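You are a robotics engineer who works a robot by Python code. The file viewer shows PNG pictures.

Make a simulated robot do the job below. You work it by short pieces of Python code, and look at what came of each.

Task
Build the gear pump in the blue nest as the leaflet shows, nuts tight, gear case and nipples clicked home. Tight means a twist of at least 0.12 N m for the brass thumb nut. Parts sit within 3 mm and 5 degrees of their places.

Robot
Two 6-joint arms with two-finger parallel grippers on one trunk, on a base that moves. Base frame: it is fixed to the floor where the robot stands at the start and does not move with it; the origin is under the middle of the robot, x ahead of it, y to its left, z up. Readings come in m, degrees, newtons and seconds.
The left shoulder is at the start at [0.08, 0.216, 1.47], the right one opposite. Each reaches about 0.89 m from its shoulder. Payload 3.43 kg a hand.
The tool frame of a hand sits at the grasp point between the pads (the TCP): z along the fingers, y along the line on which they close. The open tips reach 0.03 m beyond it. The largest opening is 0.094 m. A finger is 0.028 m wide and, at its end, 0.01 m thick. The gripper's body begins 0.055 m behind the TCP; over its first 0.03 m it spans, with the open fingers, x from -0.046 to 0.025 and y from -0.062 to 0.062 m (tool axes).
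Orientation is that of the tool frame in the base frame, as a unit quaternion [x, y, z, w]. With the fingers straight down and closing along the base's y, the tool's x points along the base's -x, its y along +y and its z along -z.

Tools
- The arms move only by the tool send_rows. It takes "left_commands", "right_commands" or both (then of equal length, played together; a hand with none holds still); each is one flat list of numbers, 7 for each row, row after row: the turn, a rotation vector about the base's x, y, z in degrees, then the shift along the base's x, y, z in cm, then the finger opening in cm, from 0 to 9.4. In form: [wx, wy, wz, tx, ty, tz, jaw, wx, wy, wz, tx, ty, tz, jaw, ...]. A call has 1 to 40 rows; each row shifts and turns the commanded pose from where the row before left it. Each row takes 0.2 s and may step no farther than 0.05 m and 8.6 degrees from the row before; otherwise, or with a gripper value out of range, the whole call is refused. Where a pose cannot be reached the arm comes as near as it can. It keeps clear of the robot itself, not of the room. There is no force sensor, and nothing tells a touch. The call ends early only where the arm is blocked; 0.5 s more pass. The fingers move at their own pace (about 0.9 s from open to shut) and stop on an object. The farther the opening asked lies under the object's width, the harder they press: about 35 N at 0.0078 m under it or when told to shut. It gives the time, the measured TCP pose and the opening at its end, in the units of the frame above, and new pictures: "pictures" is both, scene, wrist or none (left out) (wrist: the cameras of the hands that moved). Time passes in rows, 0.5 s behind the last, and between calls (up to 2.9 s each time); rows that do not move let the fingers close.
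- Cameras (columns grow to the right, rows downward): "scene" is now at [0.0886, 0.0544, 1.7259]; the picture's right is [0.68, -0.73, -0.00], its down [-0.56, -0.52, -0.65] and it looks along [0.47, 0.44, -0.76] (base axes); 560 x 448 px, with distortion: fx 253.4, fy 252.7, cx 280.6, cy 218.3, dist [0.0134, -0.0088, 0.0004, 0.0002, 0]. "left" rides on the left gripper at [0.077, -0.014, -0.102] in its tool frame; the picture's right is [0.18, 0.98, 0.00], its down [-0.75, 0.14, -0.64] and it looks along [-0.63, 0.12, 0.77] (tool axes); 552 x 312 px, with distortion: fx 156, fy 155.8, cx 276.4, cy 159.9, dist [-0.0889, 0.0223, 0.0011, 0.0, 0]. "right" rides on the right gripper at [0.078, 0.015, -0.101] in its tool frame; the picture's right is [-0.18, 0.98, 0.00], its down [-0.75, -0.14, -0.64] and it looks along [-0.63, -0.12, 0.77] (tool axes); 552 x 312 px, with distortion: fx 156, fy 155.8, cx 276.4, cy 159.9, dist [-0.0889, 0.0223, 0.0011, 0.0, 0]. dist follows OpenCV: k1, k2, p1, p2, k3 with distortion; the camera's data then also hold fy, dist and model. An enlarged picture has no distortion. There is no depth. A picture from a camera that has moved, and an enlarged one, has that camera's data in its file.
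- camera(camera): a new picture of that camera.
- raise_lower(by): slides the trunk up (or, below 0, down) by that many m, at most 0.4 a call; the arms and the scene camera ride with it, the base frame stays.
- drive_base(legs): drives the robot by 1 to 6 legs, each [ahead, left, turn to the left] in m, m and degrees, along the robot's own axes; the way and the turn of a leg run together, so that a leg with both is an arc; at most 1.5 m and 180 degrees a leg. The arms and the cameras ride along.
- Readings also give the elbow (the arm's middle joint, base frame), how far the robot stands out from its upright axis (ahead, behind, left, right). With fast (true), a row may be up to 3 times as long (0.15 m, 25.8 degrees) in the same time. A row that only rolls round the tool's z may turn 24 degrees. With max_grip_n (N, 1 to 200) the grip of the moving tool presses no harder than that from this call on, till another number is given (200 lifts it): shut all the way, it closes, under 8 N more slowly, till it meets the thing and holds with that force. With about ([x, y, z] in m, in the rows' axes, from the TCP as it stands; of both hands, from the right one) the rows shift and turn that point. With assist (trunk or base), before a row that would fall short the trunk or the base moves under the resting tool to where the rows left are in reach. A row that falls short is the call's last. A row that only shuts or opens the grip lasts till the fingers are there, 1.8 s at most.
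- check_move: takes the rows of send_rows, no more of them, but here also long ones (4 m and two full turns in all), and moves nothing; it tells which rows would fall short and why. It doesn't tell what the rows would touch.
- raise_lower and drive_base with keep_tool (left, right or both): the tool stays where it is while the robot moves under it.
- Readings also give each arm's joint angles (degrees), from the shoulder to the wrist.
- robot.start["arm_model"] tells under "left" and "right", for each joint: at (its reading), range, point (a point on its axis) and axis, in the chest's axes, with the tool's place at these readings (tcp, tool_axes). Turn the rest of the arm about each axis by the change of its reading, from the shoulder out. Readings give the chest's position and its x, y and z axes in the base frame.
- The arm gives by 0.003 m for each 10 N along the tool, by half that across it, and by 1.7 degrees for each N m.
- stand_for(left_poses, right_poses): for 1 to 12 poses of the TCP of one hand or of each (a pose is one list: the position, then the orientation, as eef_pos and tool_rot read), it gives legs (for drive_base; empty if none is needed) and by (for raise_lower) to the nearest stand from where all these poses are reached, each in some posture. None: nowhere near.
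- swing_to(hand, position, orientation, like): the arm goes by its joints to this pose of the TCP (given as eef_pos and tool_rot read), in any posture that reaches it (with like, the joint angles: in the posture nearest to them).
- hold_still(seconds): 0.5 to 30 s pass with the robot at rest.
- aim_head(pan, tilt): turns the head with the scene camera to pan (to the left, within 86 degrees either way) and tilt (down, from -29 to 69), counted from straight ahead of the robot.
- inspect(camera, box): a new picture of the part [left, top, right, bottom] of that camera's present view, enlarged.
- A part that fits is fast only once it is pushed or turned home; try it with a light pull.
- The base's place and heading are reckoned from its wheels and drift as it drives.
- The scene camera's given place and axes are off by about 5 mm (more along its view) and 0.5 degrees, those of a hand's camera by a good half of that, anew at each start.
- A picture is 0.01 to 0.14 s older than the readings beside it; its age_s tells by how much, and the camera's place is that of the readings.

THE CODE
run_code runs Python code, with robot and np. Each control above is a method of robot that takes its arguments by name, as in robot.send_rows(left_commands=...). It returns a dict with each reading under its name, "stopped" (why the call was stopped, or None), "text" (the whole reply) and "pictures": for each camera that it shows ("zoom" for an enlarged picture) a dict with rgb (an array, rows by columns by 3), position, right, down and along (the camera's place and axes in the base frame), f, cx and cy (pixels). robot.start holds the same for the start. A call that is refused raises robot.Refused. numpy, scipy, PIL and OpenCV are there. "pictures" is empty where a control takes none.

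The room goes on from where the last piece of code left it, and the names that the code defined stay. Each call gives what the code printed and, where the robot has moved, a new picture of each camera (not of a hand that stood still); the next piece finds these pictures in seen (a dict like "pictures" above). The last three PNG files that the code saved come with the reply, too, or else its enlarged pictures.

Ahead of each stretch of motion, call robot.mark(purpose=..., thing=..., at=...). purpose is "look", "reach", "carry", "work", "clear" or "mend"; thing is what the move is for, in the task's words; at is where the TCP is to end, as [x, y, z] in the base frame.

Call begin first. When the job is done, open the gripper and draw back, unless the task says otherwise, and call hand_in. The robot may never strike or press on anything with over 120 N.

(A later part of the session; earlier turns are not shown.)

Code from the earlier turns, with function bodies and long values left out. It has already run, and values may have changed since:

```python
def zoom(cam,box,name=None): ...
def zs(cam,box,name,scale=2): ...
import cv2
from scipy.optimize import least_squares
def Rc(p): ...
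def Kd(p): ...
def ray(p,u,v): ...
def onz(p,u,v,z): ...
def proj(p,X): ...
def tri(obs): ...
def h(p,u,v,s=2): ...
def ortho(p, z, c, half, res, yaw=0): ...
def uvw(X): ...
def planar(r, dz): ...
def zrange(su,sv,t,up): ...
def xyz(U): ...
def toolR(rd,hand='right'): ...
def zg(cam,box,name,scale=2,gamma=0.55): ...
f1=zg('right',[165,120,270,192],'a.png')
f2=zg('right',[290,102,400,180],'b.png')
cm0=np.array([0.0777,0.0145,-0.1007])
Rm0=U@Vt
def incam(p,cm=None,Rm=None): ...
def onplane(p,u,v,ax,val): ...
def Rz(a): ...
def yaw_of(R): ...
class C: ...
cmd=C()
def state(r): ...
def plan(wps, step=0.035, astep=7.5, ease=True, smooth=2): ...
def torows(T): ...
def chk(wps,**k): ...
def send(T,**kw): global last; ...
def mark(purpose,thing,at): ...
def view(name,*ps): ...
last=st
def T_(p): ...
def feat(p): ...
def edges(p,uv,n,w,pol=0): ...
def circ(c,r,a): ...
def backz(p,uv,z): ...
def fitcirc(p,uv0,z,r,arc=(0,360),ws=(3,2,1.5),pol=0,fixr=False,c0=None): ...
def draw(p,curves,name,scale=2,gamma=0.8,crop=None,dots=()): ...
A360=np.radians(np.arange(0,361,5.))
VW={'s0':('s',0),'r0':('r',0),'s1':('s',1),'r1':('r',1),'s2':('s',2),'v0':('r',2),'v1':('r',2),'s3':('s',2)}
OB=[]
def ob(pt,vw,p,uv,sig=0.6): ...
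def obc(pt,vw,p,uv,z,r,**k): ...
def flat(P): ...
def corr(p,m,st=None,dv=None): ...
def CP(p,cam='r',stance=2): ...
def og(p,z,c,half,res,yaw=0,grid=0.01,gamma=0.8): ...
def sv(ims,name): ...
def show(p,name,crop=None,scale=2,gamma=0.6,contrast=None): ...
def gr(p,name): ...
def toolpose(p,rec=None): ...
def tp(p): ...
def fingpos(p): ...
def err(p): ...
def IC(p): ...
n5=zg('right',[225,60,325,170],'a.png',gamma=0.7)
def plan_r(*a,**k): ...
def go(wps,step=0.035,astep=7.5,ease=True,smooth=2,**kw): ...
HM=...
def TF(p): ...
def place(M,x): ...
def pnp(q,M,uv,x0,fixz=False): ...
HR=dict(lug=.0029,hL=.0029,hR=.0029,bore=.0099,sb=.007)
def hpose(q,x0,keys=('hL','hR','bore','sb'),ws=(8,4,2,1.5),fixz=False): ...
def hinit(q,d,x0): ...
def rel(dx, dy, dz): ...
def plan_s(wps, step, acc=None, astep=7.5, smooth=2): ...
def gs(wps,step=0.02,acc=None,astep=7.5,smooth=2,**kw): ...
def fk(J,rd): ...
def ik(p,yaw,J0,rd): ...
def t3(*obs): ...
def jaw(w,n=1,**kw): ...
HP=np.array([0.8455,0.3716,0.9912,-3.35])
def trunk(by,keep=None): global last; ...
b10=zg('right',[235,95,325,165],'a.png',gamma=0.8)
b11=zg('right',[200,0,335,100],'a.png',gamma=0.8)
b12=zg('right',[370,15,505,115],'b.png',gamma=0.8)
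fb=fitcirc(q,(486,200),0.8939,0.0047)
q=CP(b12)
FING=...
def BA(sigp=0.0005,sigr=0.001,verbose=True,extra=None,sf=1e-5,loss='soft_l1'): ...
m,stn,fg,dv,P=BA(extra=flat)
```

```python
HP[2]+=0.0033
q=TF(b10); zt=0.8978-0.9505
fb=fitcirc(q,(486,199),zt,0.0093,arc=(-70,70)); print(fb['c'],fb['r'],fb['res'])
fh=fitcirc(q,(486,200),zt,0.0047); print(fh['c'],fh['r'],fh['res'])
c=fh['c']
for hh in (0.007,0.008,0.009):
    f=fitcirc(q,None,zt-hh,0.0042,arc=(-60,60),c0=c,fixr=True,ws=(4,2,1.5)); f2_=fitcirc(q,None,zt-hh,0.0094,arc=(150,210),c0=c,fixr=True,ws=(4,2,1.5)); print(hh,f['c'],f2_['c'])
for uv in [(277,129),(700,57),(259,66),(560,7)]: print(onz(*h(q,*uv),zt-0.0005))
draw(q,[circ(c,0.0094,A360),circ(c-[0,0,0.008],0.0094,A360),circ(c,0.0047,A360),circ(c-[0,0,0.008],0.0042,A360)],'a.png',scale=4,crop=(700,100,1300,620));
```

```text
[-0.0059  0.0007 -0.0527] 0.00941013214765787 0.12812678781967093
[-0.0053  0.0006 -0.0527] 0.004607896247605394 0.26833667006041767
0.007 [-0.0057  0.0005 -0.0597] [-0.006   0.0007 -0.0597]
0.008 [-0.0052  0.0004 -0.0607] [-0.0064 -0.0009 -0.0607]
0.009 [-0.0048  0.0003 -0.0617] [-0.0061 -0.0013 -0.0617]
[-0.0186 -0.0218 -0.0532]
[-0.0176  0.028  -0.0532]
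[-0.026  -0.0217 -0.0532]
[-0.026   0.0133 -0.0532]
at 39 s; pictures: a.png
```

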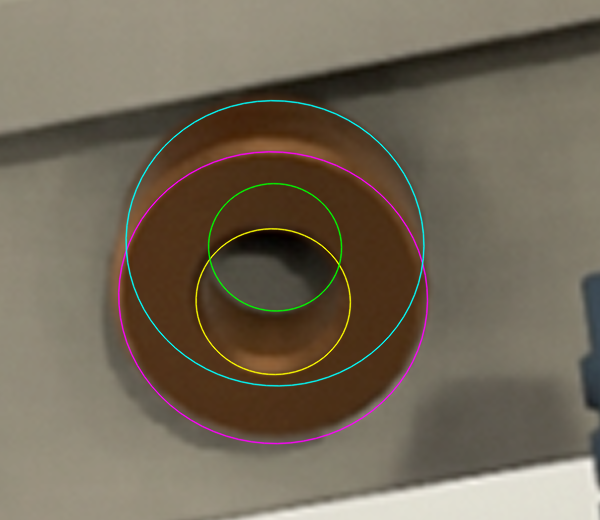

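```python
t=rel(-0.002,0.0005,-0.0272)
r=gs([(t[0],t[1],t[2]+0.012,None,2.8),(t[0],t[1],t[2],None,2.8)],step=0.012,acc=0.5,smooth=0)
b13=zg('right',[240,100,320,160],'a.png',gamma=0.8); print(tp(b13))
q=TF(b13); zt=-0.0255
fb=fitcirc(q,None,zt,0.0093,arc=(-70,70),c0=(-0.0037,0),ws=(10,5,2,1.5),fixr=True); print(fb['c'],fb['r'],fb['res'])
draw(q,[circ(fb['c'],0.0094,A360),circ(fb['c']-[0,0,0.008],0.0094,A360)],'b.png');
```

```text
t=40.6 tcp [0.9961 0.2176 0.922 ] yaw 88.40 tilt(0.04,0.16) w=0.0284 J=[24.1, 51.3, 0.0, 36.5, 0.0, -87.6, -77.6] chest z 1.3751 | cmd [0.9962 0.2146 0.923 ] yaw 88.70
tool(cam) [0.9963 0.2153 0.9226] yaw 88.44 tilt (0.03,0.10)
[-0.0034 -0.0007 -0.0255] 0.0093 0.22644964018706382
at 41 s; pictures: scene, right, a.png, b.png
```

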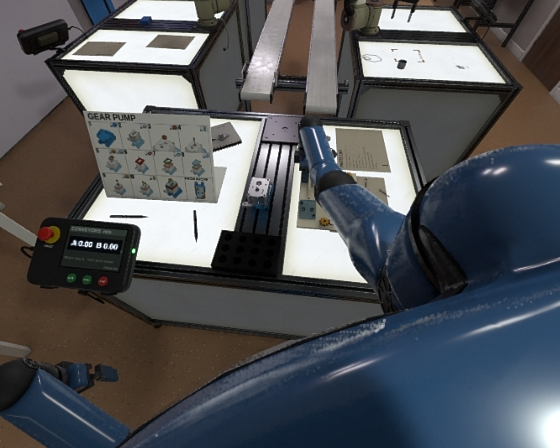

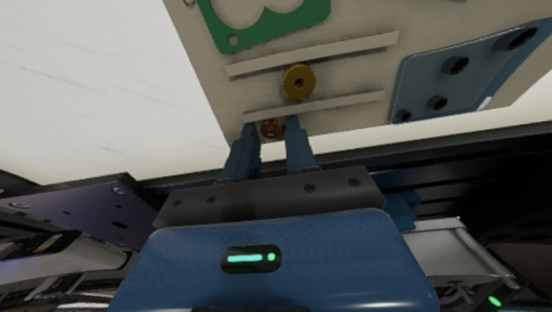

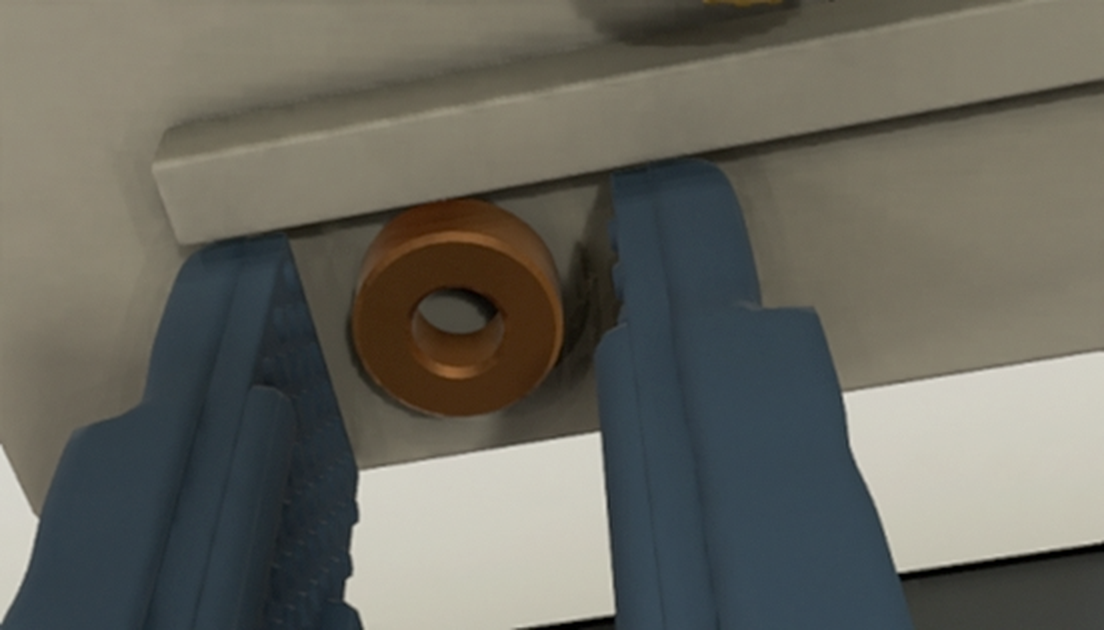

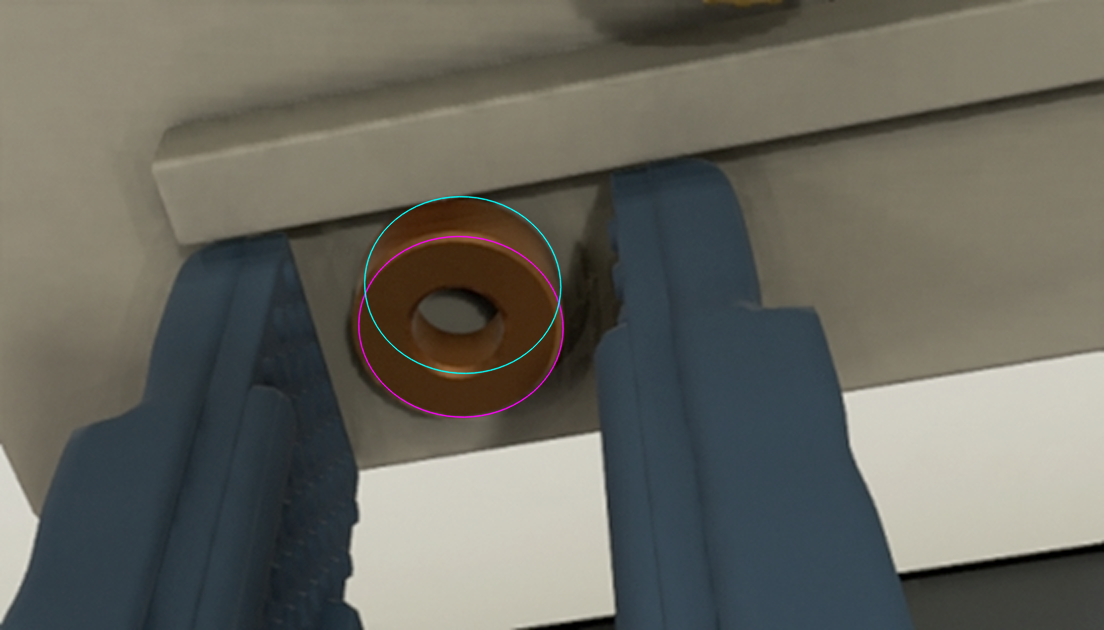

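```python
r=jaw(0)
b14=zg('right',[240,100,320,160],'a.png',gamma=0.8)
mark('carry','bronze bush',(0.866,0.373,1.025))
r=trunk(0.095)
b15=zg('right',[240,100,320,160],'b.png',gamma=0.8)
```

```text
t=41.1 tcp [0.9968 0.2146 0.9235] yaw 88.40 tilt(0.04,0.16) w=0.0181 J=[24.2, 51.3, 0.0, 36.5, 0.0, -87.7, -77.7] chest z 1.3751 | cmd [0.9962 0.2146 0.923 ] yaw 88.70
t=42.8 tcp [0.9974 0.2159 1.0175] yaw 88.40 tilt(0.10,0.06) w=0.0181 J=[24.2, 51.4, 0.0, 36.1, 0.0, -87.5, -77.6] chest z 1.4703 | cmd [0.9962 0.2146 1.0182] yaw 88.70
at 43 s; pictures: scene, right, left, a.png, b.png
```

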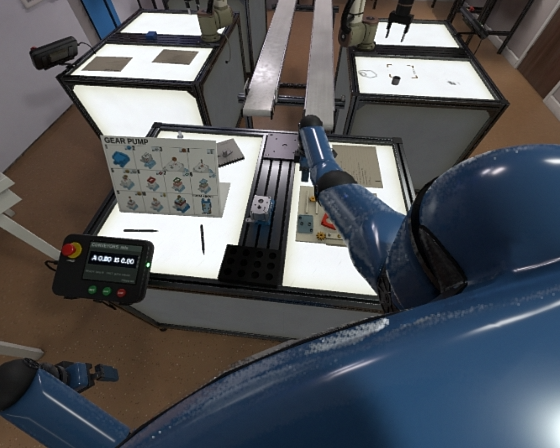

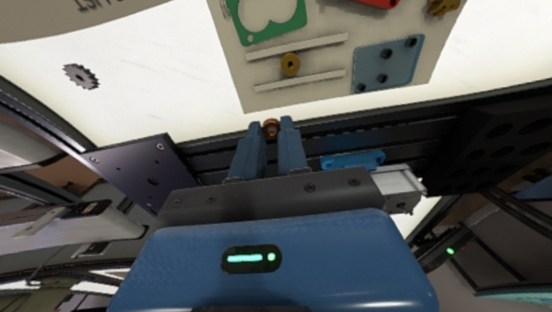

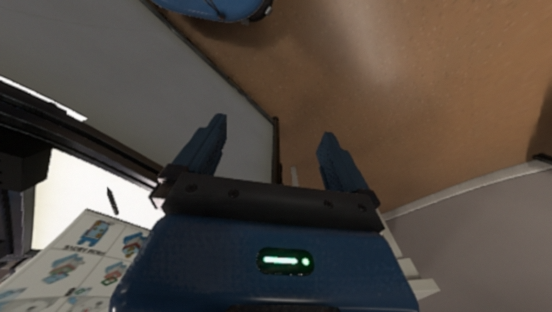

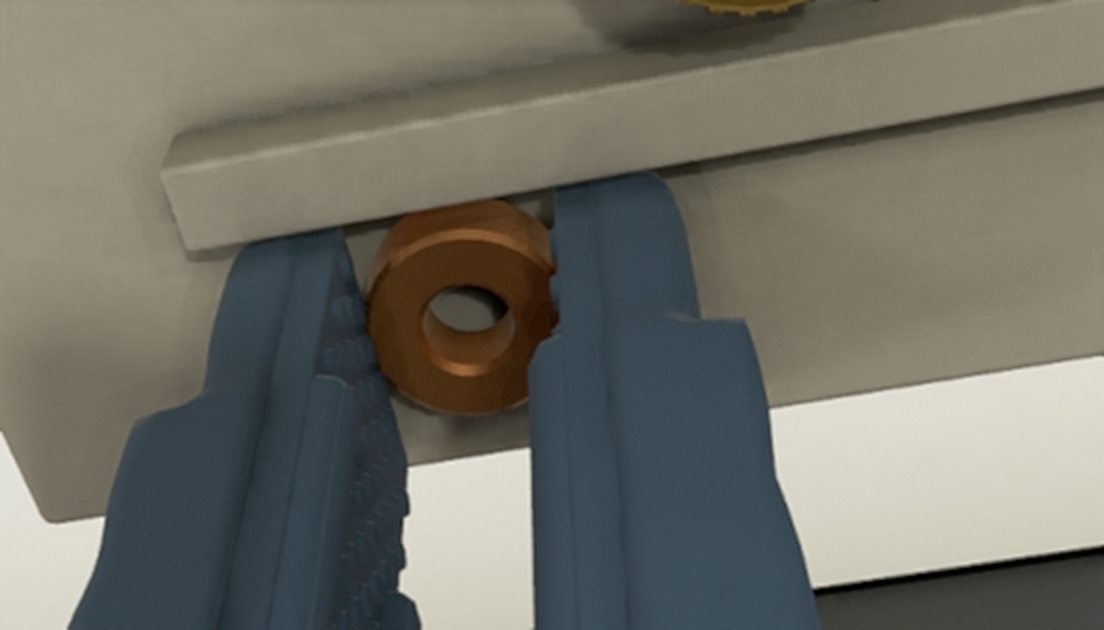

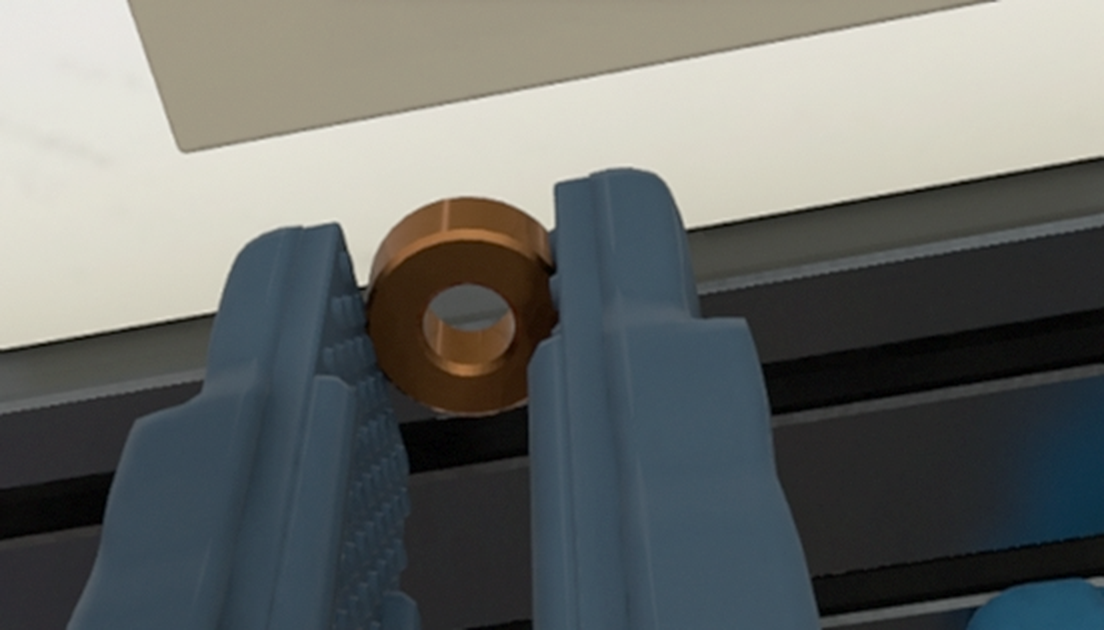

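```python
q=TF(b15); zb_=-0.0255
fh=fitcirc(q,(469,330),zb_,0.0046); fo=fitcirc(q,(466,325),zb_,0.0088,arc=[(-40,40),(140,220)],fixr=False); print(fh['c'],fh['r'],fo['c'],fo['r'])
HELD=np.array([fh['c'][0],fh['c'][1]])
def hand_at(target,held,yaw): return np.array(target[:2])-Rz(yaw)[:2,:2]@np.array(held[:2])
bore=place(HM['bore'],HP)[0]; t=hand_at(bore,HELD,88.7); print(bore,t)
r=gs([(0.93,0.29,1.055),(t[0],t[1],1.055),(t[0],t[1],1.034)],step=0.03,acc=0.4,smooth=1.5)
c1=zg('right',[215,75,335,165],'a.png',gamma=0.7); print(tp(c1))
```

```text
[-0.0031 -0.0001 -0.0255] 0.004747080570092693 [-0.0033  0.     -0.0255] 0.008983990378183718
[0.8632 0.3725 0.9944] [0.8632 0.3756]
t=45.2 tcp [0.8611 0.3763 1.0324] yaw 88.40 tilt(0.10,0.06) w=0.0181 J=[4.7, 34.3, 0.0, 70.8, 0.0, -104.9, -58.2] chest z 1.4703 | cmd [0.8632 0.3756 1.034 ] yaw 88.70
tool(cam) [0.862  0.3751 1.0326] yaw 88.45 tilt (0.07,0.06)
at 45 s; pictures: scene, right, a.png
```

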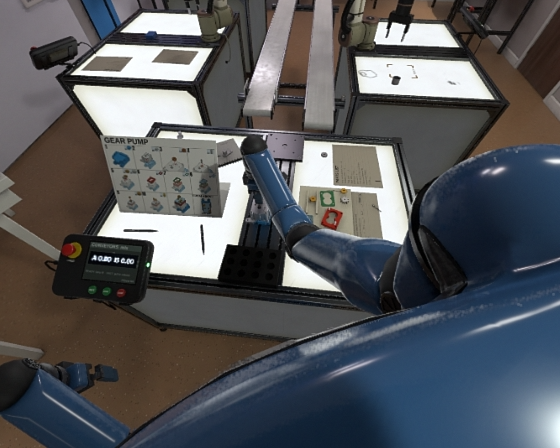

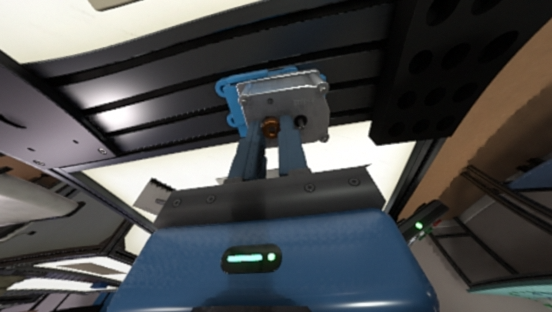

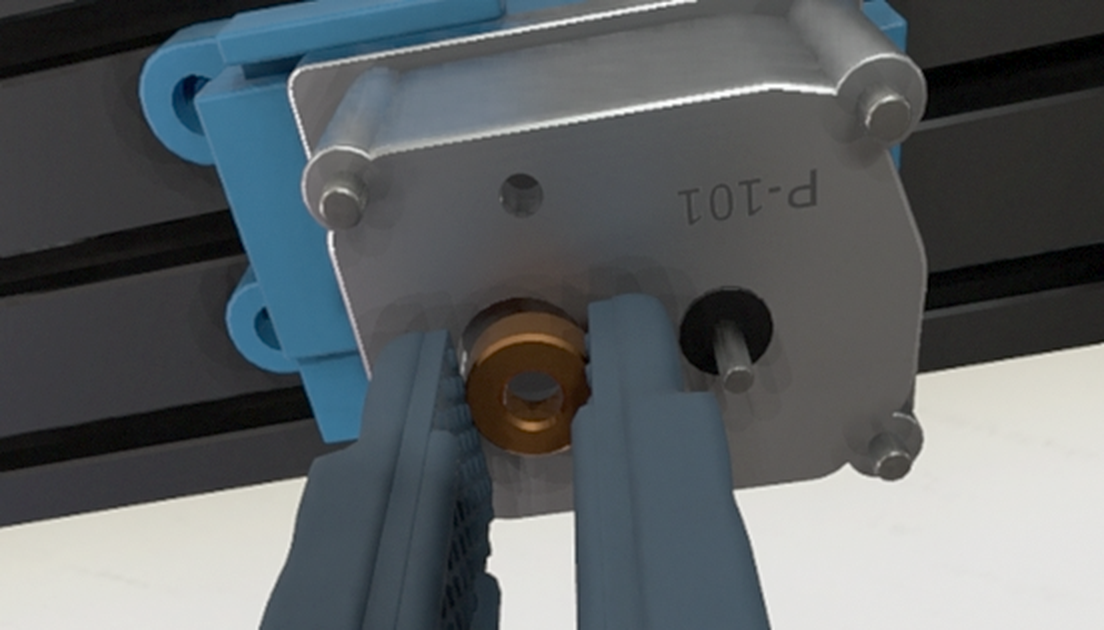

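```python
def hfit(q,x0,circs={},pts={},fixz=False):
    ks=list(circs)+list(pts); d=dict(circs); d.update(pts)
    x=hinit(q,d,x0); uv=[]
    for k in circs:
        f=fitcirc(q,circs[k],place(HM[k],x)[0][2],HR[k]); uv.append(f['uv'])
    for k in pts: uv.append(h(q,*pts[k])[1:])
    x,e=pnp(q,np.array([HM[k] for k in ks]),np.array(uv),x if not fixz else np.r_[x[:2],x0[2],x[3]],fixz)
    print('housing',x,'max res',round(e,2)); return x
q=TF(c1)
x=hfit(q,[0,0.017,-0.038,-92],dict(hR=(521,195),sb=(726,331)),dict(pFR=(339,209),pNR=(888,121),pNL=(893,465),st=(738,377)))
b=place(HM['bore'],x)[0]; print('bore',b,'held',HELD,'gap',-0.0335-b[2])
f=fitcirc(q,None,b[2],0.0099,c0=b,arc=(150,230),fixr=True); print(f['c'])
draw(q,[circ(b,0.0099,A360),circ([*HELD,-0.0335],0.0096,A360),circ([*HELD,b[2]],0.0096,A360)],'a.png',scale=4,crop=(800,500,1400,1000));
```

```text
housing [ -0.0041   0.016   -0.0391 -91.6119] max res 1.19
bore [-0.0027 -0.0017 -0.0391] held [-0.0031 -0.0001] gap 0.005621489214891653
[-0.0027 -0.0018 -0.0391]
at 45 s; pictures: a.png
```

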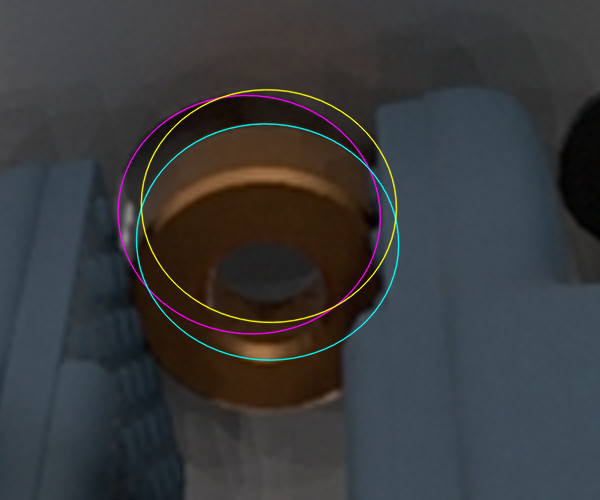

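```python
t=rel(0.0003,-0.00165,-0.004)
r=gs([tuple(t)],step=0.003,acc=0.6)
c2=zg('right',[215,75,335,165],'a.png',gamma=0.7); print(tp(c2))
def track(pa,pb,uvs,win=9,search=40):
    # follow picked points (2x px) from one picture to the next of the same box
    ga=cv2.resize(cv2.cvtColor(pa['rgb'],cv2.COLOR_RGB2GRAY),None,fx=2,fy=2,interpolation=cv2.INTER_CUBIC); gb=cv2.resize(cv2.cvtColor(pb['rgb'],cv2.COLOR_RGB2GRAY),None,fx=2,fy=2,interpolation=cv2.INTER_CUBIC)
    out={}
    for k,(u,v) in uvs.items():
        u0,v0=int(round(u)),int(round(v)); w=2*win
        tpl=ga[v0-w:v0+w+1,u0-w:u0+w+1]; a,b=max(v0-w-search,0),max(u0-w-search,0); reg=gb[a:v0+w+search+1,b:u0+w+search+1]
        M=cv2.matchTemplate(reg,tpl,cv2.TM_CCOEFF_NORMED); j,i=np.unravel_index(M.argmax(),M.shape)
        di=dj=0
        if 0<i<M.shape[1]-1: di=.5*(M[j,i-1]-M[j,i+1])/(M[j,i-1]-2*M[j,i]+M[j,i+1])
        if 0<j<M.shape[0]-1: dj=.5*(M[j-1,i]-M[j+1,i])/(M[j-1,i]-2*M[j,i]+M[j+1,i])
        out[k]=(b+i+di+w+(u-u0),a+j+dj+w+(v-v0))
        if M.max()<0.7: print('weak',k,M.max())
    return out
cA=dict(hR=(521,195),sb=(726,331)); pA=dict(pFR=(339,209),pNR=(888,121),pNL=(893,465),st=(738,377))
q=TF(c2); x=hfit(q,x,track(c1,c2,cA,win=14),track(c1,c2,pA))
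b=place(HM['bore'],x)[0]; print('bore',b,'held',HELD,'gap',-0.0335-b[2])
```

```text
t=46.1 tcp [0.8645 0.3758 1.029 ] yaw 88.40 tilt(0.10,0.06) w=0.0181 J=[4.9, 34.6, 0.0, 69.4, 0.0, -103.9, -58.3] chest z 1.4703 | cmd [0.8648 0.3759 1.03  ] yaw 88.70
tool(cam) [0.8638 0.3756 1.0286] yaw 88.43 tilt (0.13,0.16)
housing [ -0.0043   0.0187  -0.035  -91.6345] max res 1.12
bore [-0.0029  0.0011 -0.0351] held [-0.0031 -0.0001] gap 0.0015915838861689513
at 46 s; pictures: scene, right, a.png
```

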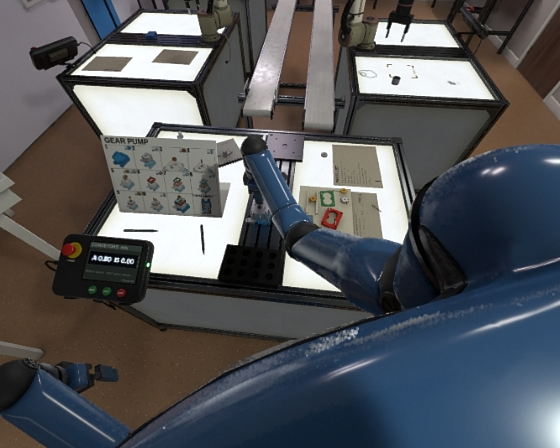

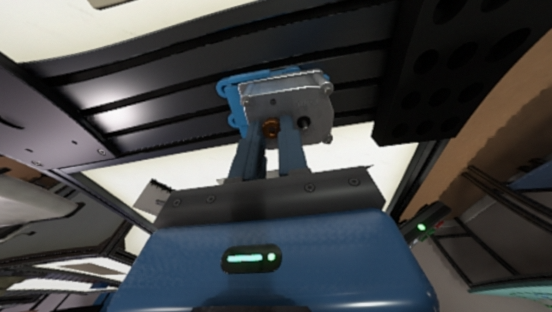

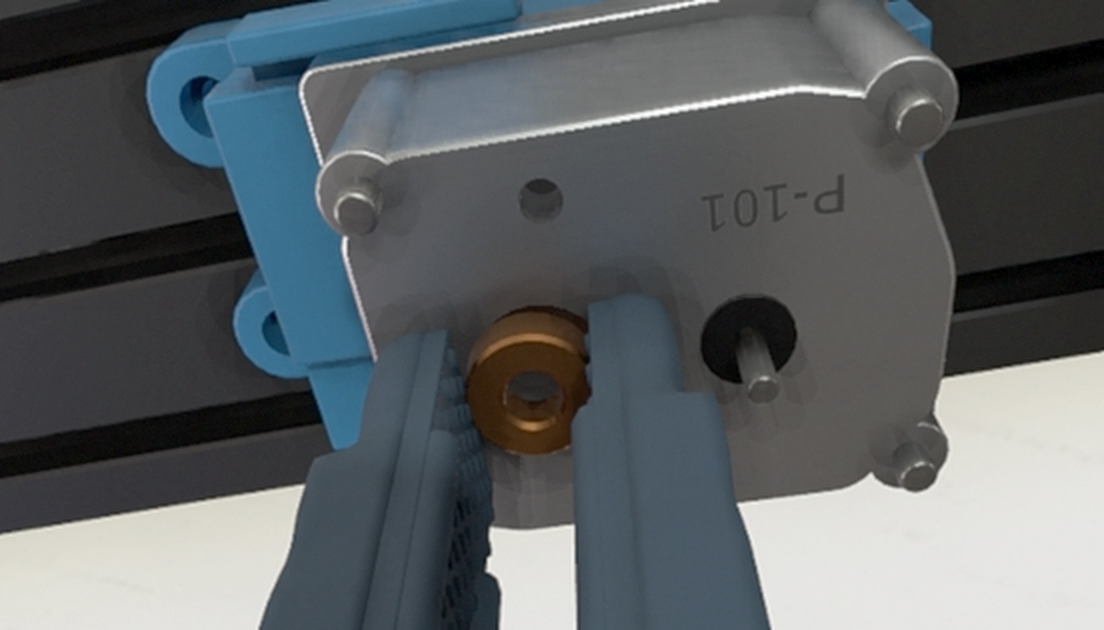

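```python
t=rel(0.0001,0.001,-0.0005); t2=rel(0.0001,0.001,-0.0042)
T=np.array([np.r_[cmd.p,cmd.yaw,0],np.r_[t,cmd.yaw,0],np.r_[t*.67+t2*.33,cmd.yaw,0],np.r_[t*.33+t2*.67,cmd.yaw,0],np.r_[t2,cmd.yaw,0]])
r=send(T)
c3=zg('right',[215,75,335,165],'a.png',gamma=0.7); print(tp(c3))
q=TF(c3); x=hfit(q,x,track(c1,c3,cA,win=14),track(c1,c3,pA,search=60))
b=place(HM['bore'],x)[0]; print('bore',b,'held',HELD,'gap',-0.0335-b[2])
fh=fitcirc(q,None,zb_,0.0046,c0=HELD); print('bush',fh['c'],fh['r'])
```

```text
t=47.0 tcp [0.8639 0.3769 1.0283] yaw 88.30 tilt(0.19,0.12) w=0.0181 J=[4.8, 34.5, 0.0, 69.4, 0.0, -103.6, -58.2] chest z 1.4696 | cmd [0.8638 0.376  1.0258] yaw 88.70
tool(cam) [0.863  0.3759 1.0282] yaw 88.47 tilt (0.20,0.15)
housing [ -0.0048   0.0177  -0.0343 -91.6618] max res 1.23
bore [-0.0033  0.     -0.0343] held [-0.0031 -0.0001] gap 0.0008364524472104506
bush [-0.003  -0.0001 -0.0255] 0.004647351721247254
at 47 s; pictures: scene, a.png
```

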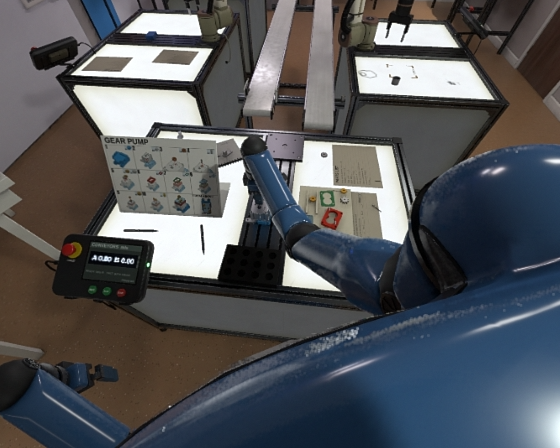

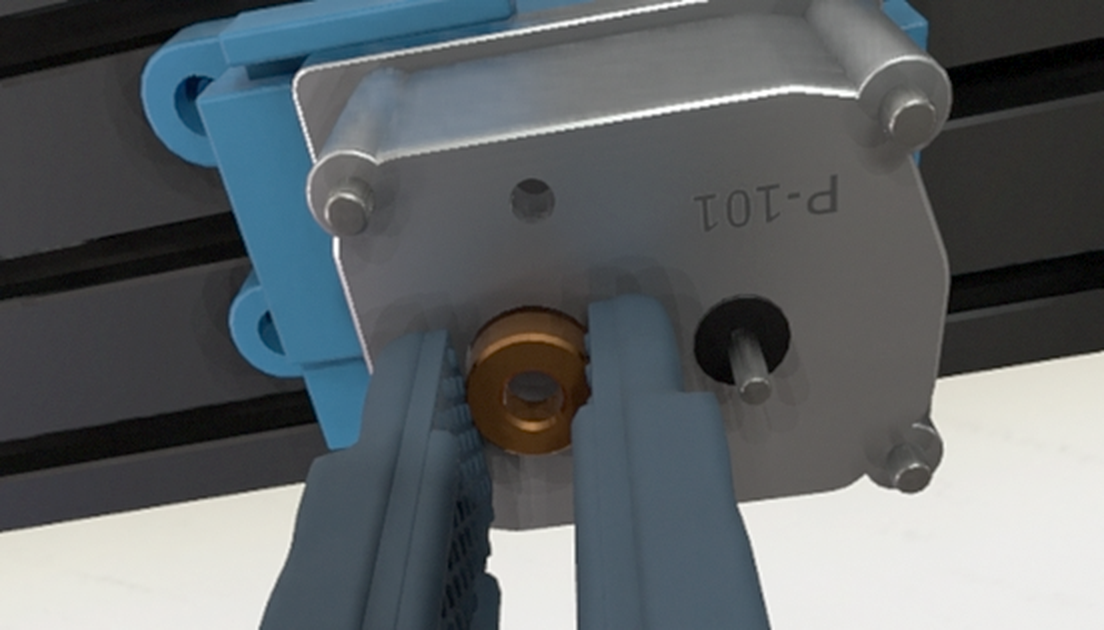

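```python
c4=zoom('right',[255,110,290,145]); print(c4['f'])
show(c4,'a.png',gamma=0.6,crop=(250,0,850,630))
s4=zg('scene',[248,190,280,220],'b.png',gamma=0.6)
```

```text
1376.9
at 47 s; pictures: a.png, b.png
```

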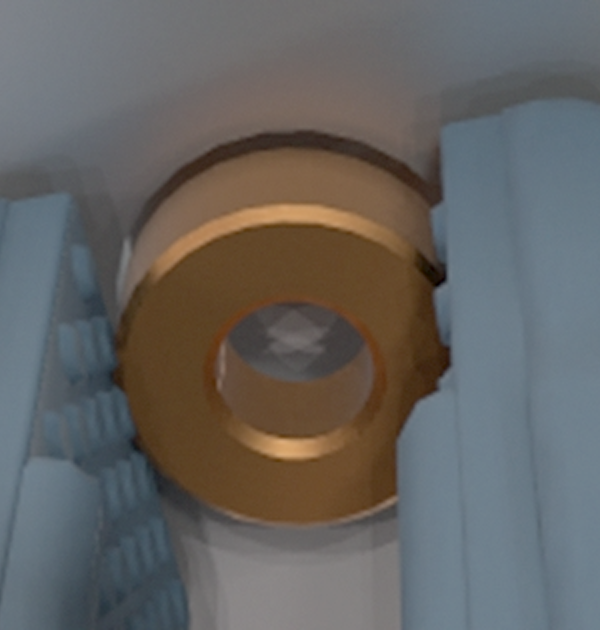

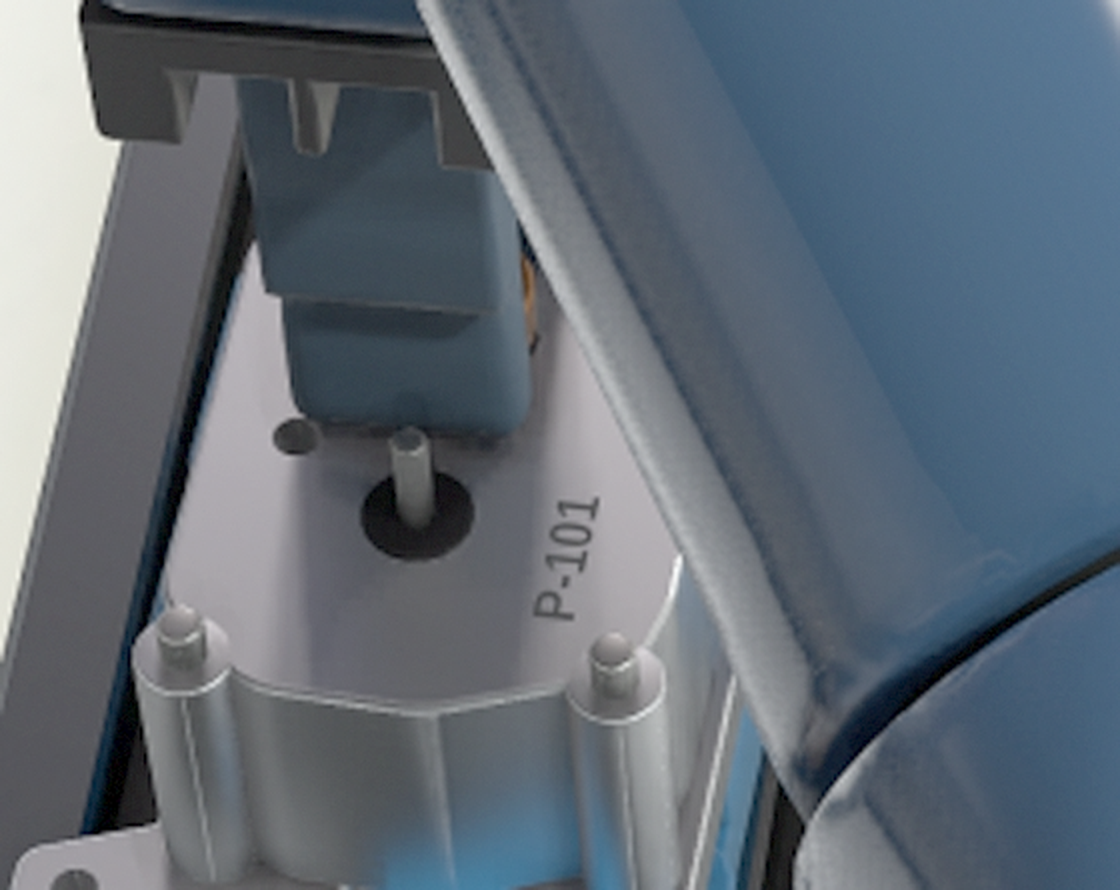

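```python
def path(pts,**kw):
    T=[np.r_[cmd.p,cmd.yaw,cmd.jaw]]
    for p_ in pts:
        d=np.array(list(p_)+[0]*(4-len(p_)),float); T.append(np.r_[rel(*(d[:3]/1000)),cmd.yaw+d[3],cmd.jaw])
    return send(np.array(T),**kw)
r=path([(-0.3,0,1.5),(-0.7,0,1.5),(-0.7,0,0.5),(-0.7,0,0)])
c3=zg('right',[215,75,335,165],'a.png',gamma=0.7); print(tp(c3))
q=TF(c3); x=hfit(q,x,track(c1,c3,cA,win=14,search=60),track(c1,c3,pA,search=60))
b=place(HM['bore'],x)[0]; print('bore',b,'held',HELD,'gap',-0.0335-b[2])
fh=fitcirc(q,None,zb_,0.0046,c0=HELD); print('bush',fh['c'],fh['r'])
c4=zoom('right',[255,110,290,145]); show(c4,'b.png',gamma=0.6,crop=(250,0,850,630))
```

```text
t=48.0 tcp [0.8641 0.3767 1.0283] yaw 88.40 tilt(0.23,0.28) w=0.0181 J=[4.9, 34.4, 0.0, 69.5, 0.1, -103.7, -58.3] chest z 1.4705 | cmd [0.8638 0.3753 1.0258] yaw 88.70
tool(cam) [0.8628 0.3759 1.0281] yaw 88.48 tilt (0.18,0.20)
housing [ -0.0045   0.0178  -0.0343 -91.6829] max res 1.22
bore [-0.0031  0.0001 -0.0343] held [-0.0031 -0.0001] gap 0.0008430376114932497
bush [-0.003  -0.0001 -0.0255] 0.0046644846088665995
at 48 s; pictures: scene, a.png, b.png
```

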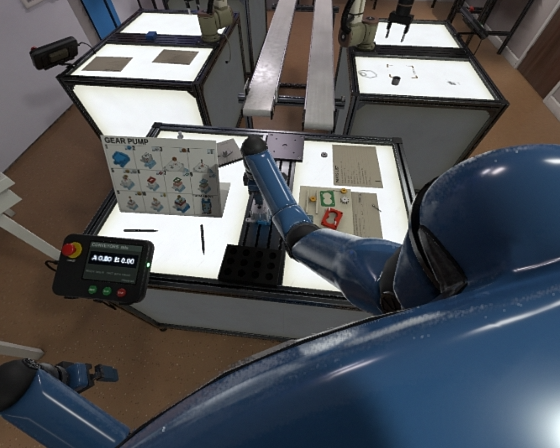

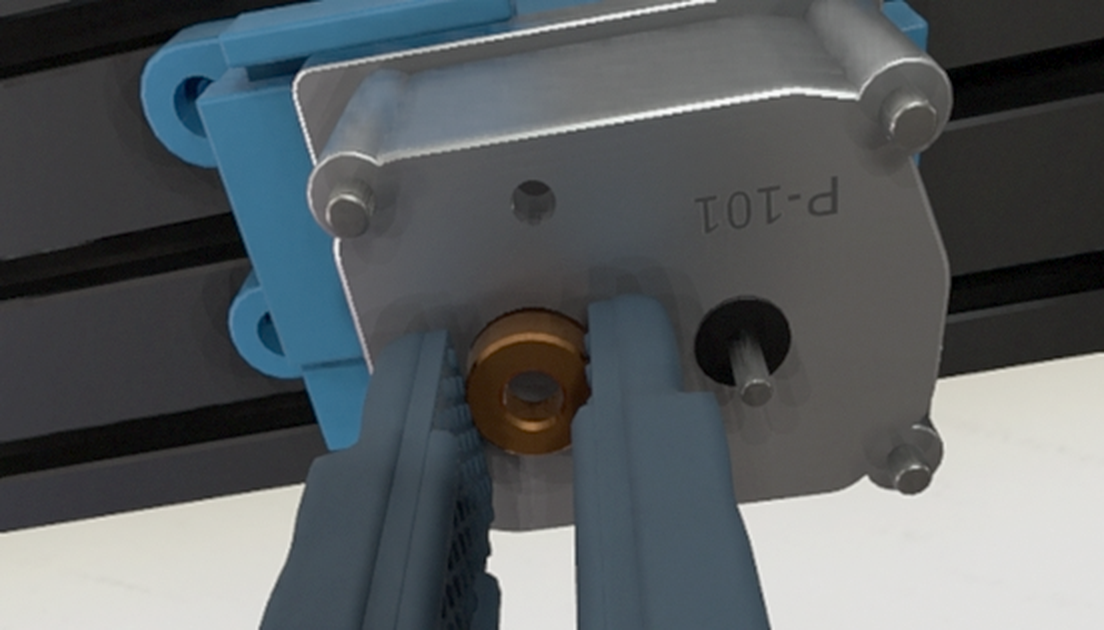

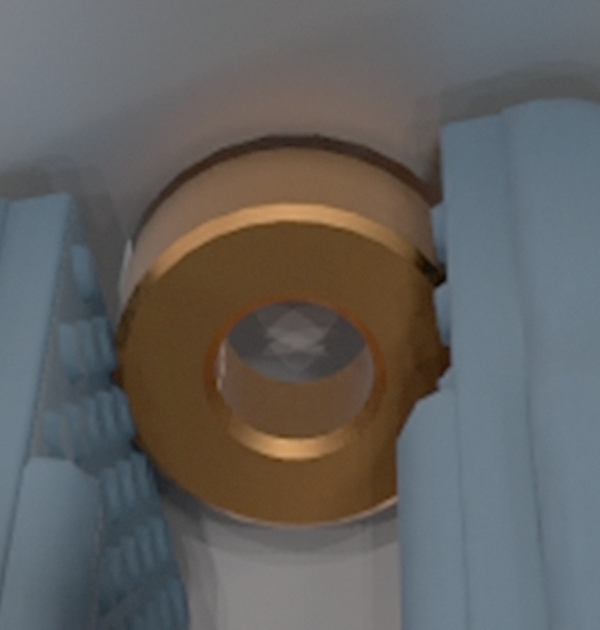

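```python
q=TF(c4)
fr=fitcirc(q,None,-0.0343,0.0099,c0=b,arc=(130,235),ws=(3,2),pol=1); print('rim',fr['c'],fr['r'],fr['res'])
fr2=fitcirc(q,None,-0.0343,0.0099,c0=b,arc=(130,235),ws=(3,2),pol=1,fixr=True); print('rim fix',fr2['c'],fr2['res'])
ft=fitcirc(q,None,-0.0255,0.009,c0=HELD,arc=[(135,235)],ws=(3,2),pol=1); print('top flat edge',ft['c'],ft['r'],ft['res'])
fo=fitcirc(q,None,-0.0262,0.0096,c0=HELD,arc=[(135,235)],ws=(3,2),pol=-1); print('top chamfer edge',fo['c'],fo['r'],fo['res'])
fi=fitcirc(q,None,-0.0255,0.0047,c0=HELD,arc=[(-50,50)],ws=(3,2),pol=-1); print('hole',fi['c'],fi['r'],fi['res'])
fl=fitcirc(q,None,-0.0328,0.0096,c0=HELD,arc=(130,235),ws=(3,2),pol=-1); print('low sil',fl['c'],fl['r'],fl['res'])
draw(q,[circ(fr['c'],fr['r'],A360),circ([*HELD,-0.0255],0.009,A360),circ([*HELD,-0.0328],0.0096,A360),circ([*HELD,-0.0262],0.0096,A360),circ([*HELD,-0.0328],0.004,A360)],'a.png',scale=4,gamma=.6,crop=(650,150,1500,1150));
print(last['text'])
```

```text
rim [-0.0029  0.0001 -0.0343] 0.010047219811254188 0.1684855303626305
rim fix [-0.0031  0.0001 -0.0343] 0.18422096030348722
top flat edge [-0.0033  0.0001 -0.0255] 0.00908855882658722 0.05162416078071032
top chamfer edge [-0.0034  0.0001 -0.0262] 0.009553096490019493 0.12600918888388002
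hole [-0.003   0.     -0.0255] 0.0047268224323657555 0.13740360290386214
low sil [-0.0033  0.0001 -0.0328] 0.009626563434070267 0.10217020962565883
time_s: 48.0
left_eef_pos: [-0.0579, 0.7593, 1.0]
left_tool_rot: [-0.498, 0.867, 0.001, 0.0]
left_gripper_width: 0.0939
left_joint angles: [29.0, -8.1, 0.0, 122.7, 0.0, -114.6, -28.9]
left_elbow: [-0.0657, 0.4518, 1.1057]
right_eef_pos: [0.6276, 0.7033, 1.0283]
right_tool_rot: [0.834, -0.551, -0.001, -0.003]
right_gripper_width: 0.0181
right_joint angles: [4.9, 34.4, 0.0, 69.5, 0.1, -103.7, -58.3]
right_elbow: [0.4449, 0.4455, 1.1905]
right joints allow a turn about the tool's z of: [230.0, -110.0]
trunk travel left (down, up): [-0.802, 0.038]
robot x, y, heading: [0.082, 0.2926, 59.9]
stands out: [0.684, 0.405, 0.418, 0.356]
chest position: [0.0804, 0.2919, 1.4705]
chest axes: [[0.5051, 0.8631, 0.0001], [-0.8631, 0.5051, -0.0003], [-0.0004, 0.0, 1.0]]
head pan, tilt: [-30.0, 55.1]
at 48 s; pictures: a.png
```

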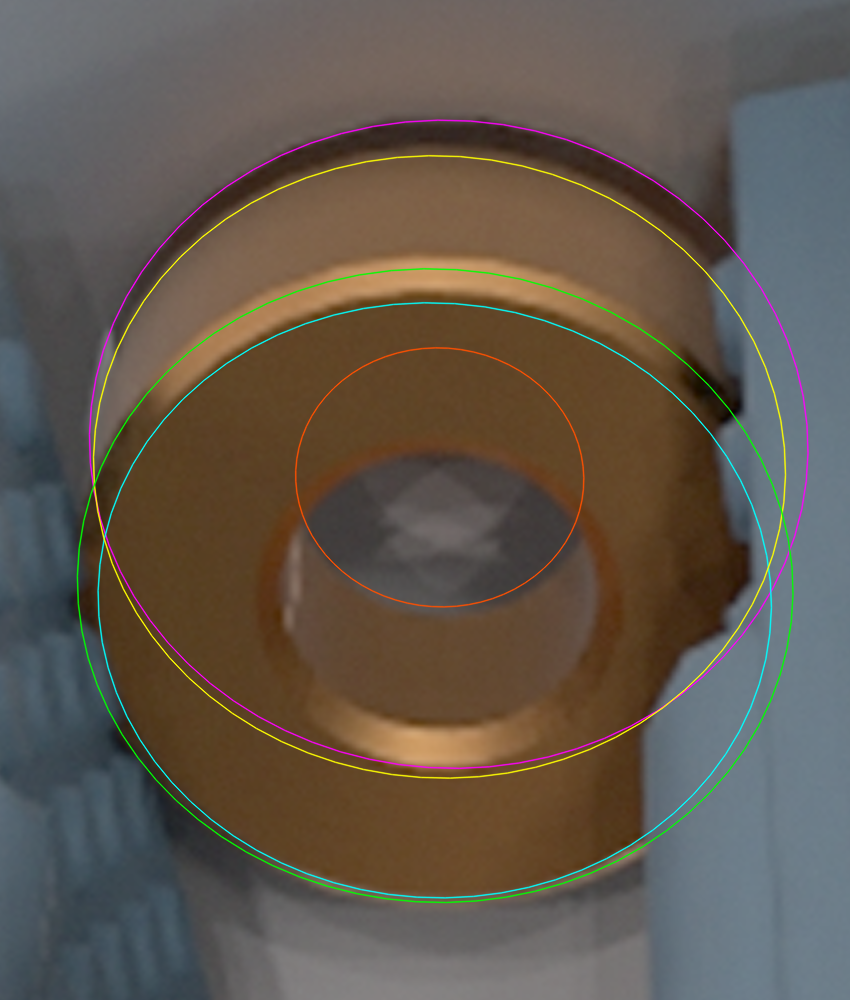

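```python
mark('work','bronze bush',cmd.p)
r=path([(-0.1,0,0,4),(-0.1,0,0,-4),(-0.1,0,0,0)])
def chkA(name='a.png'):
    global x,c3
    c3=zg('right',[215,75,335,165],name,gamma=0.7); print(tp(c3))
    q=TF(c3); x=hfit(q,x,track(c1,c3,cA,win=14,search=60),track(c1,c3,pA,search=60))
    b=place(HM['bore'],x)[0]; print('bore',b,'held',HELD,'gap',-0.0335-b[2])
    return q
q=chkA(); fh=fitcirc(q,None,zb_,0.0046,c0=HELD); print('bush',fh['c'],fh['r'])
c4=zoom('right',[255,110,290,145]); show(c4,'b.png',gamma=0.6,crop=(250,0,850,630))
```

```text
t=49.1 tcp [0.8639 0.3775 1.026 ] yaw 88.71 tilt(-0.28,0.23) w=0.0181 J=[5.0, 34.5, 0.0, 69.1, 0.2, -103.7, -58.6] chest z 1.4710 | cmd [0.8638 0.3752 1.0258] yaw 88.70
tool(cam) [0.8628 0.3743 1.0255] yaw 88.72 tilt (-0.19,0.28)
housing [ -0.004    0.0177  -0.0325 -91.8991] max res 1.34
bore [-0.0026  0.     -0.0326] held [-0.0031 -0.0001] gap -0.0009285123462521305
bush [-0.003  -0.0001 -0.0255] 0.004700289221219253
at 49 s; pictures: scene, a.png, b.png
```

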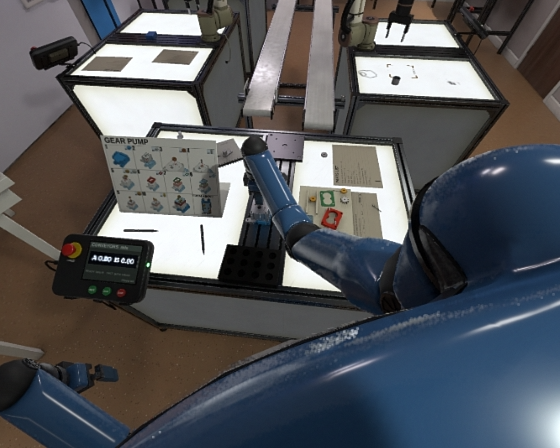

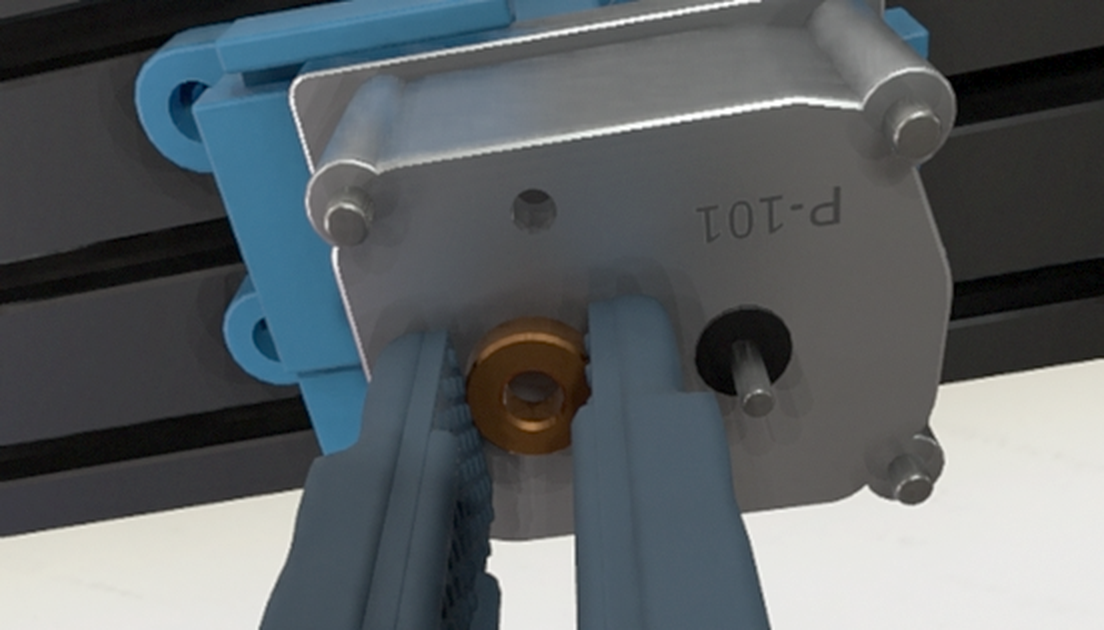

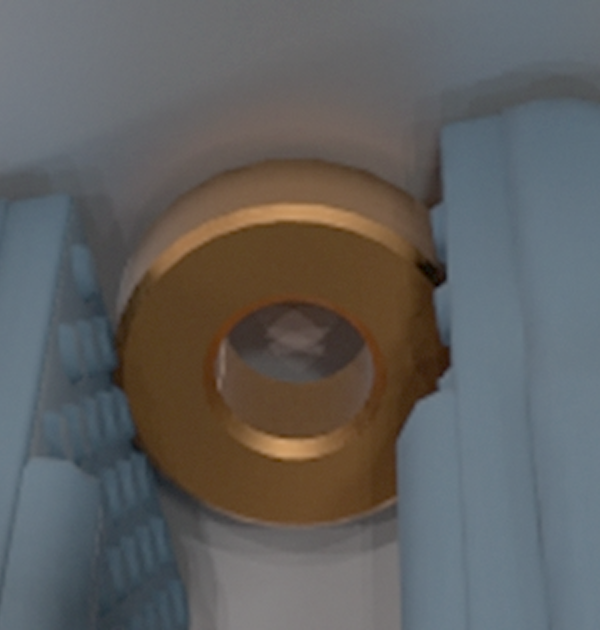

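```python
mark('carry','bronze bush',cmd.p)
r=path([(0.2,0,-0.7),(0.3,0,-1.4)])
mark('clear','bronze bush',cmd.p+[0,0,0.03])
r=jaw(2.4)
q=chkA()
c4=zoom('right',[255,110,290,145]); show(c4,'b.png',gamma=0.6,crop=(250,0,850,630))
```

```text
t=49.6 tcp [0.8639 0.3778 1.0256] yaw 88.71 tilt(-0.12,0.19) w=0.0181 J=[4.9, 34.5, 0.0, 69.0, 0.2, -103.5, -58.6] chest z 1.4710 | cmd [0.8638 0.3755 1.0244] yaw 88.70
t=50.5 tcp [0.8637 0.3778 1.0255] yaw 88.56 tilt(0.00,0.00) w=0.0239 J=[4.9, 34.5, 0.0, 69.0, 0.0, -103.5, -58.6] chest z 1.4710 | cmd [0.8638 0.3755 1.0244] yaw 88.70
tool(cam) [0.8638 0.3759 1.0258] yaw 88.72 tilt (0.07,0.15)
housing [ -0.0042   0.0176  -0.0318 -91.9375] max res 1.14
bore [-0.0029 -0.0001 -0.0319] held [-0.0031 -0.0001] gap -0.001585790314685434
at 51 s; pictures: scene, right, a.png, b.png
```

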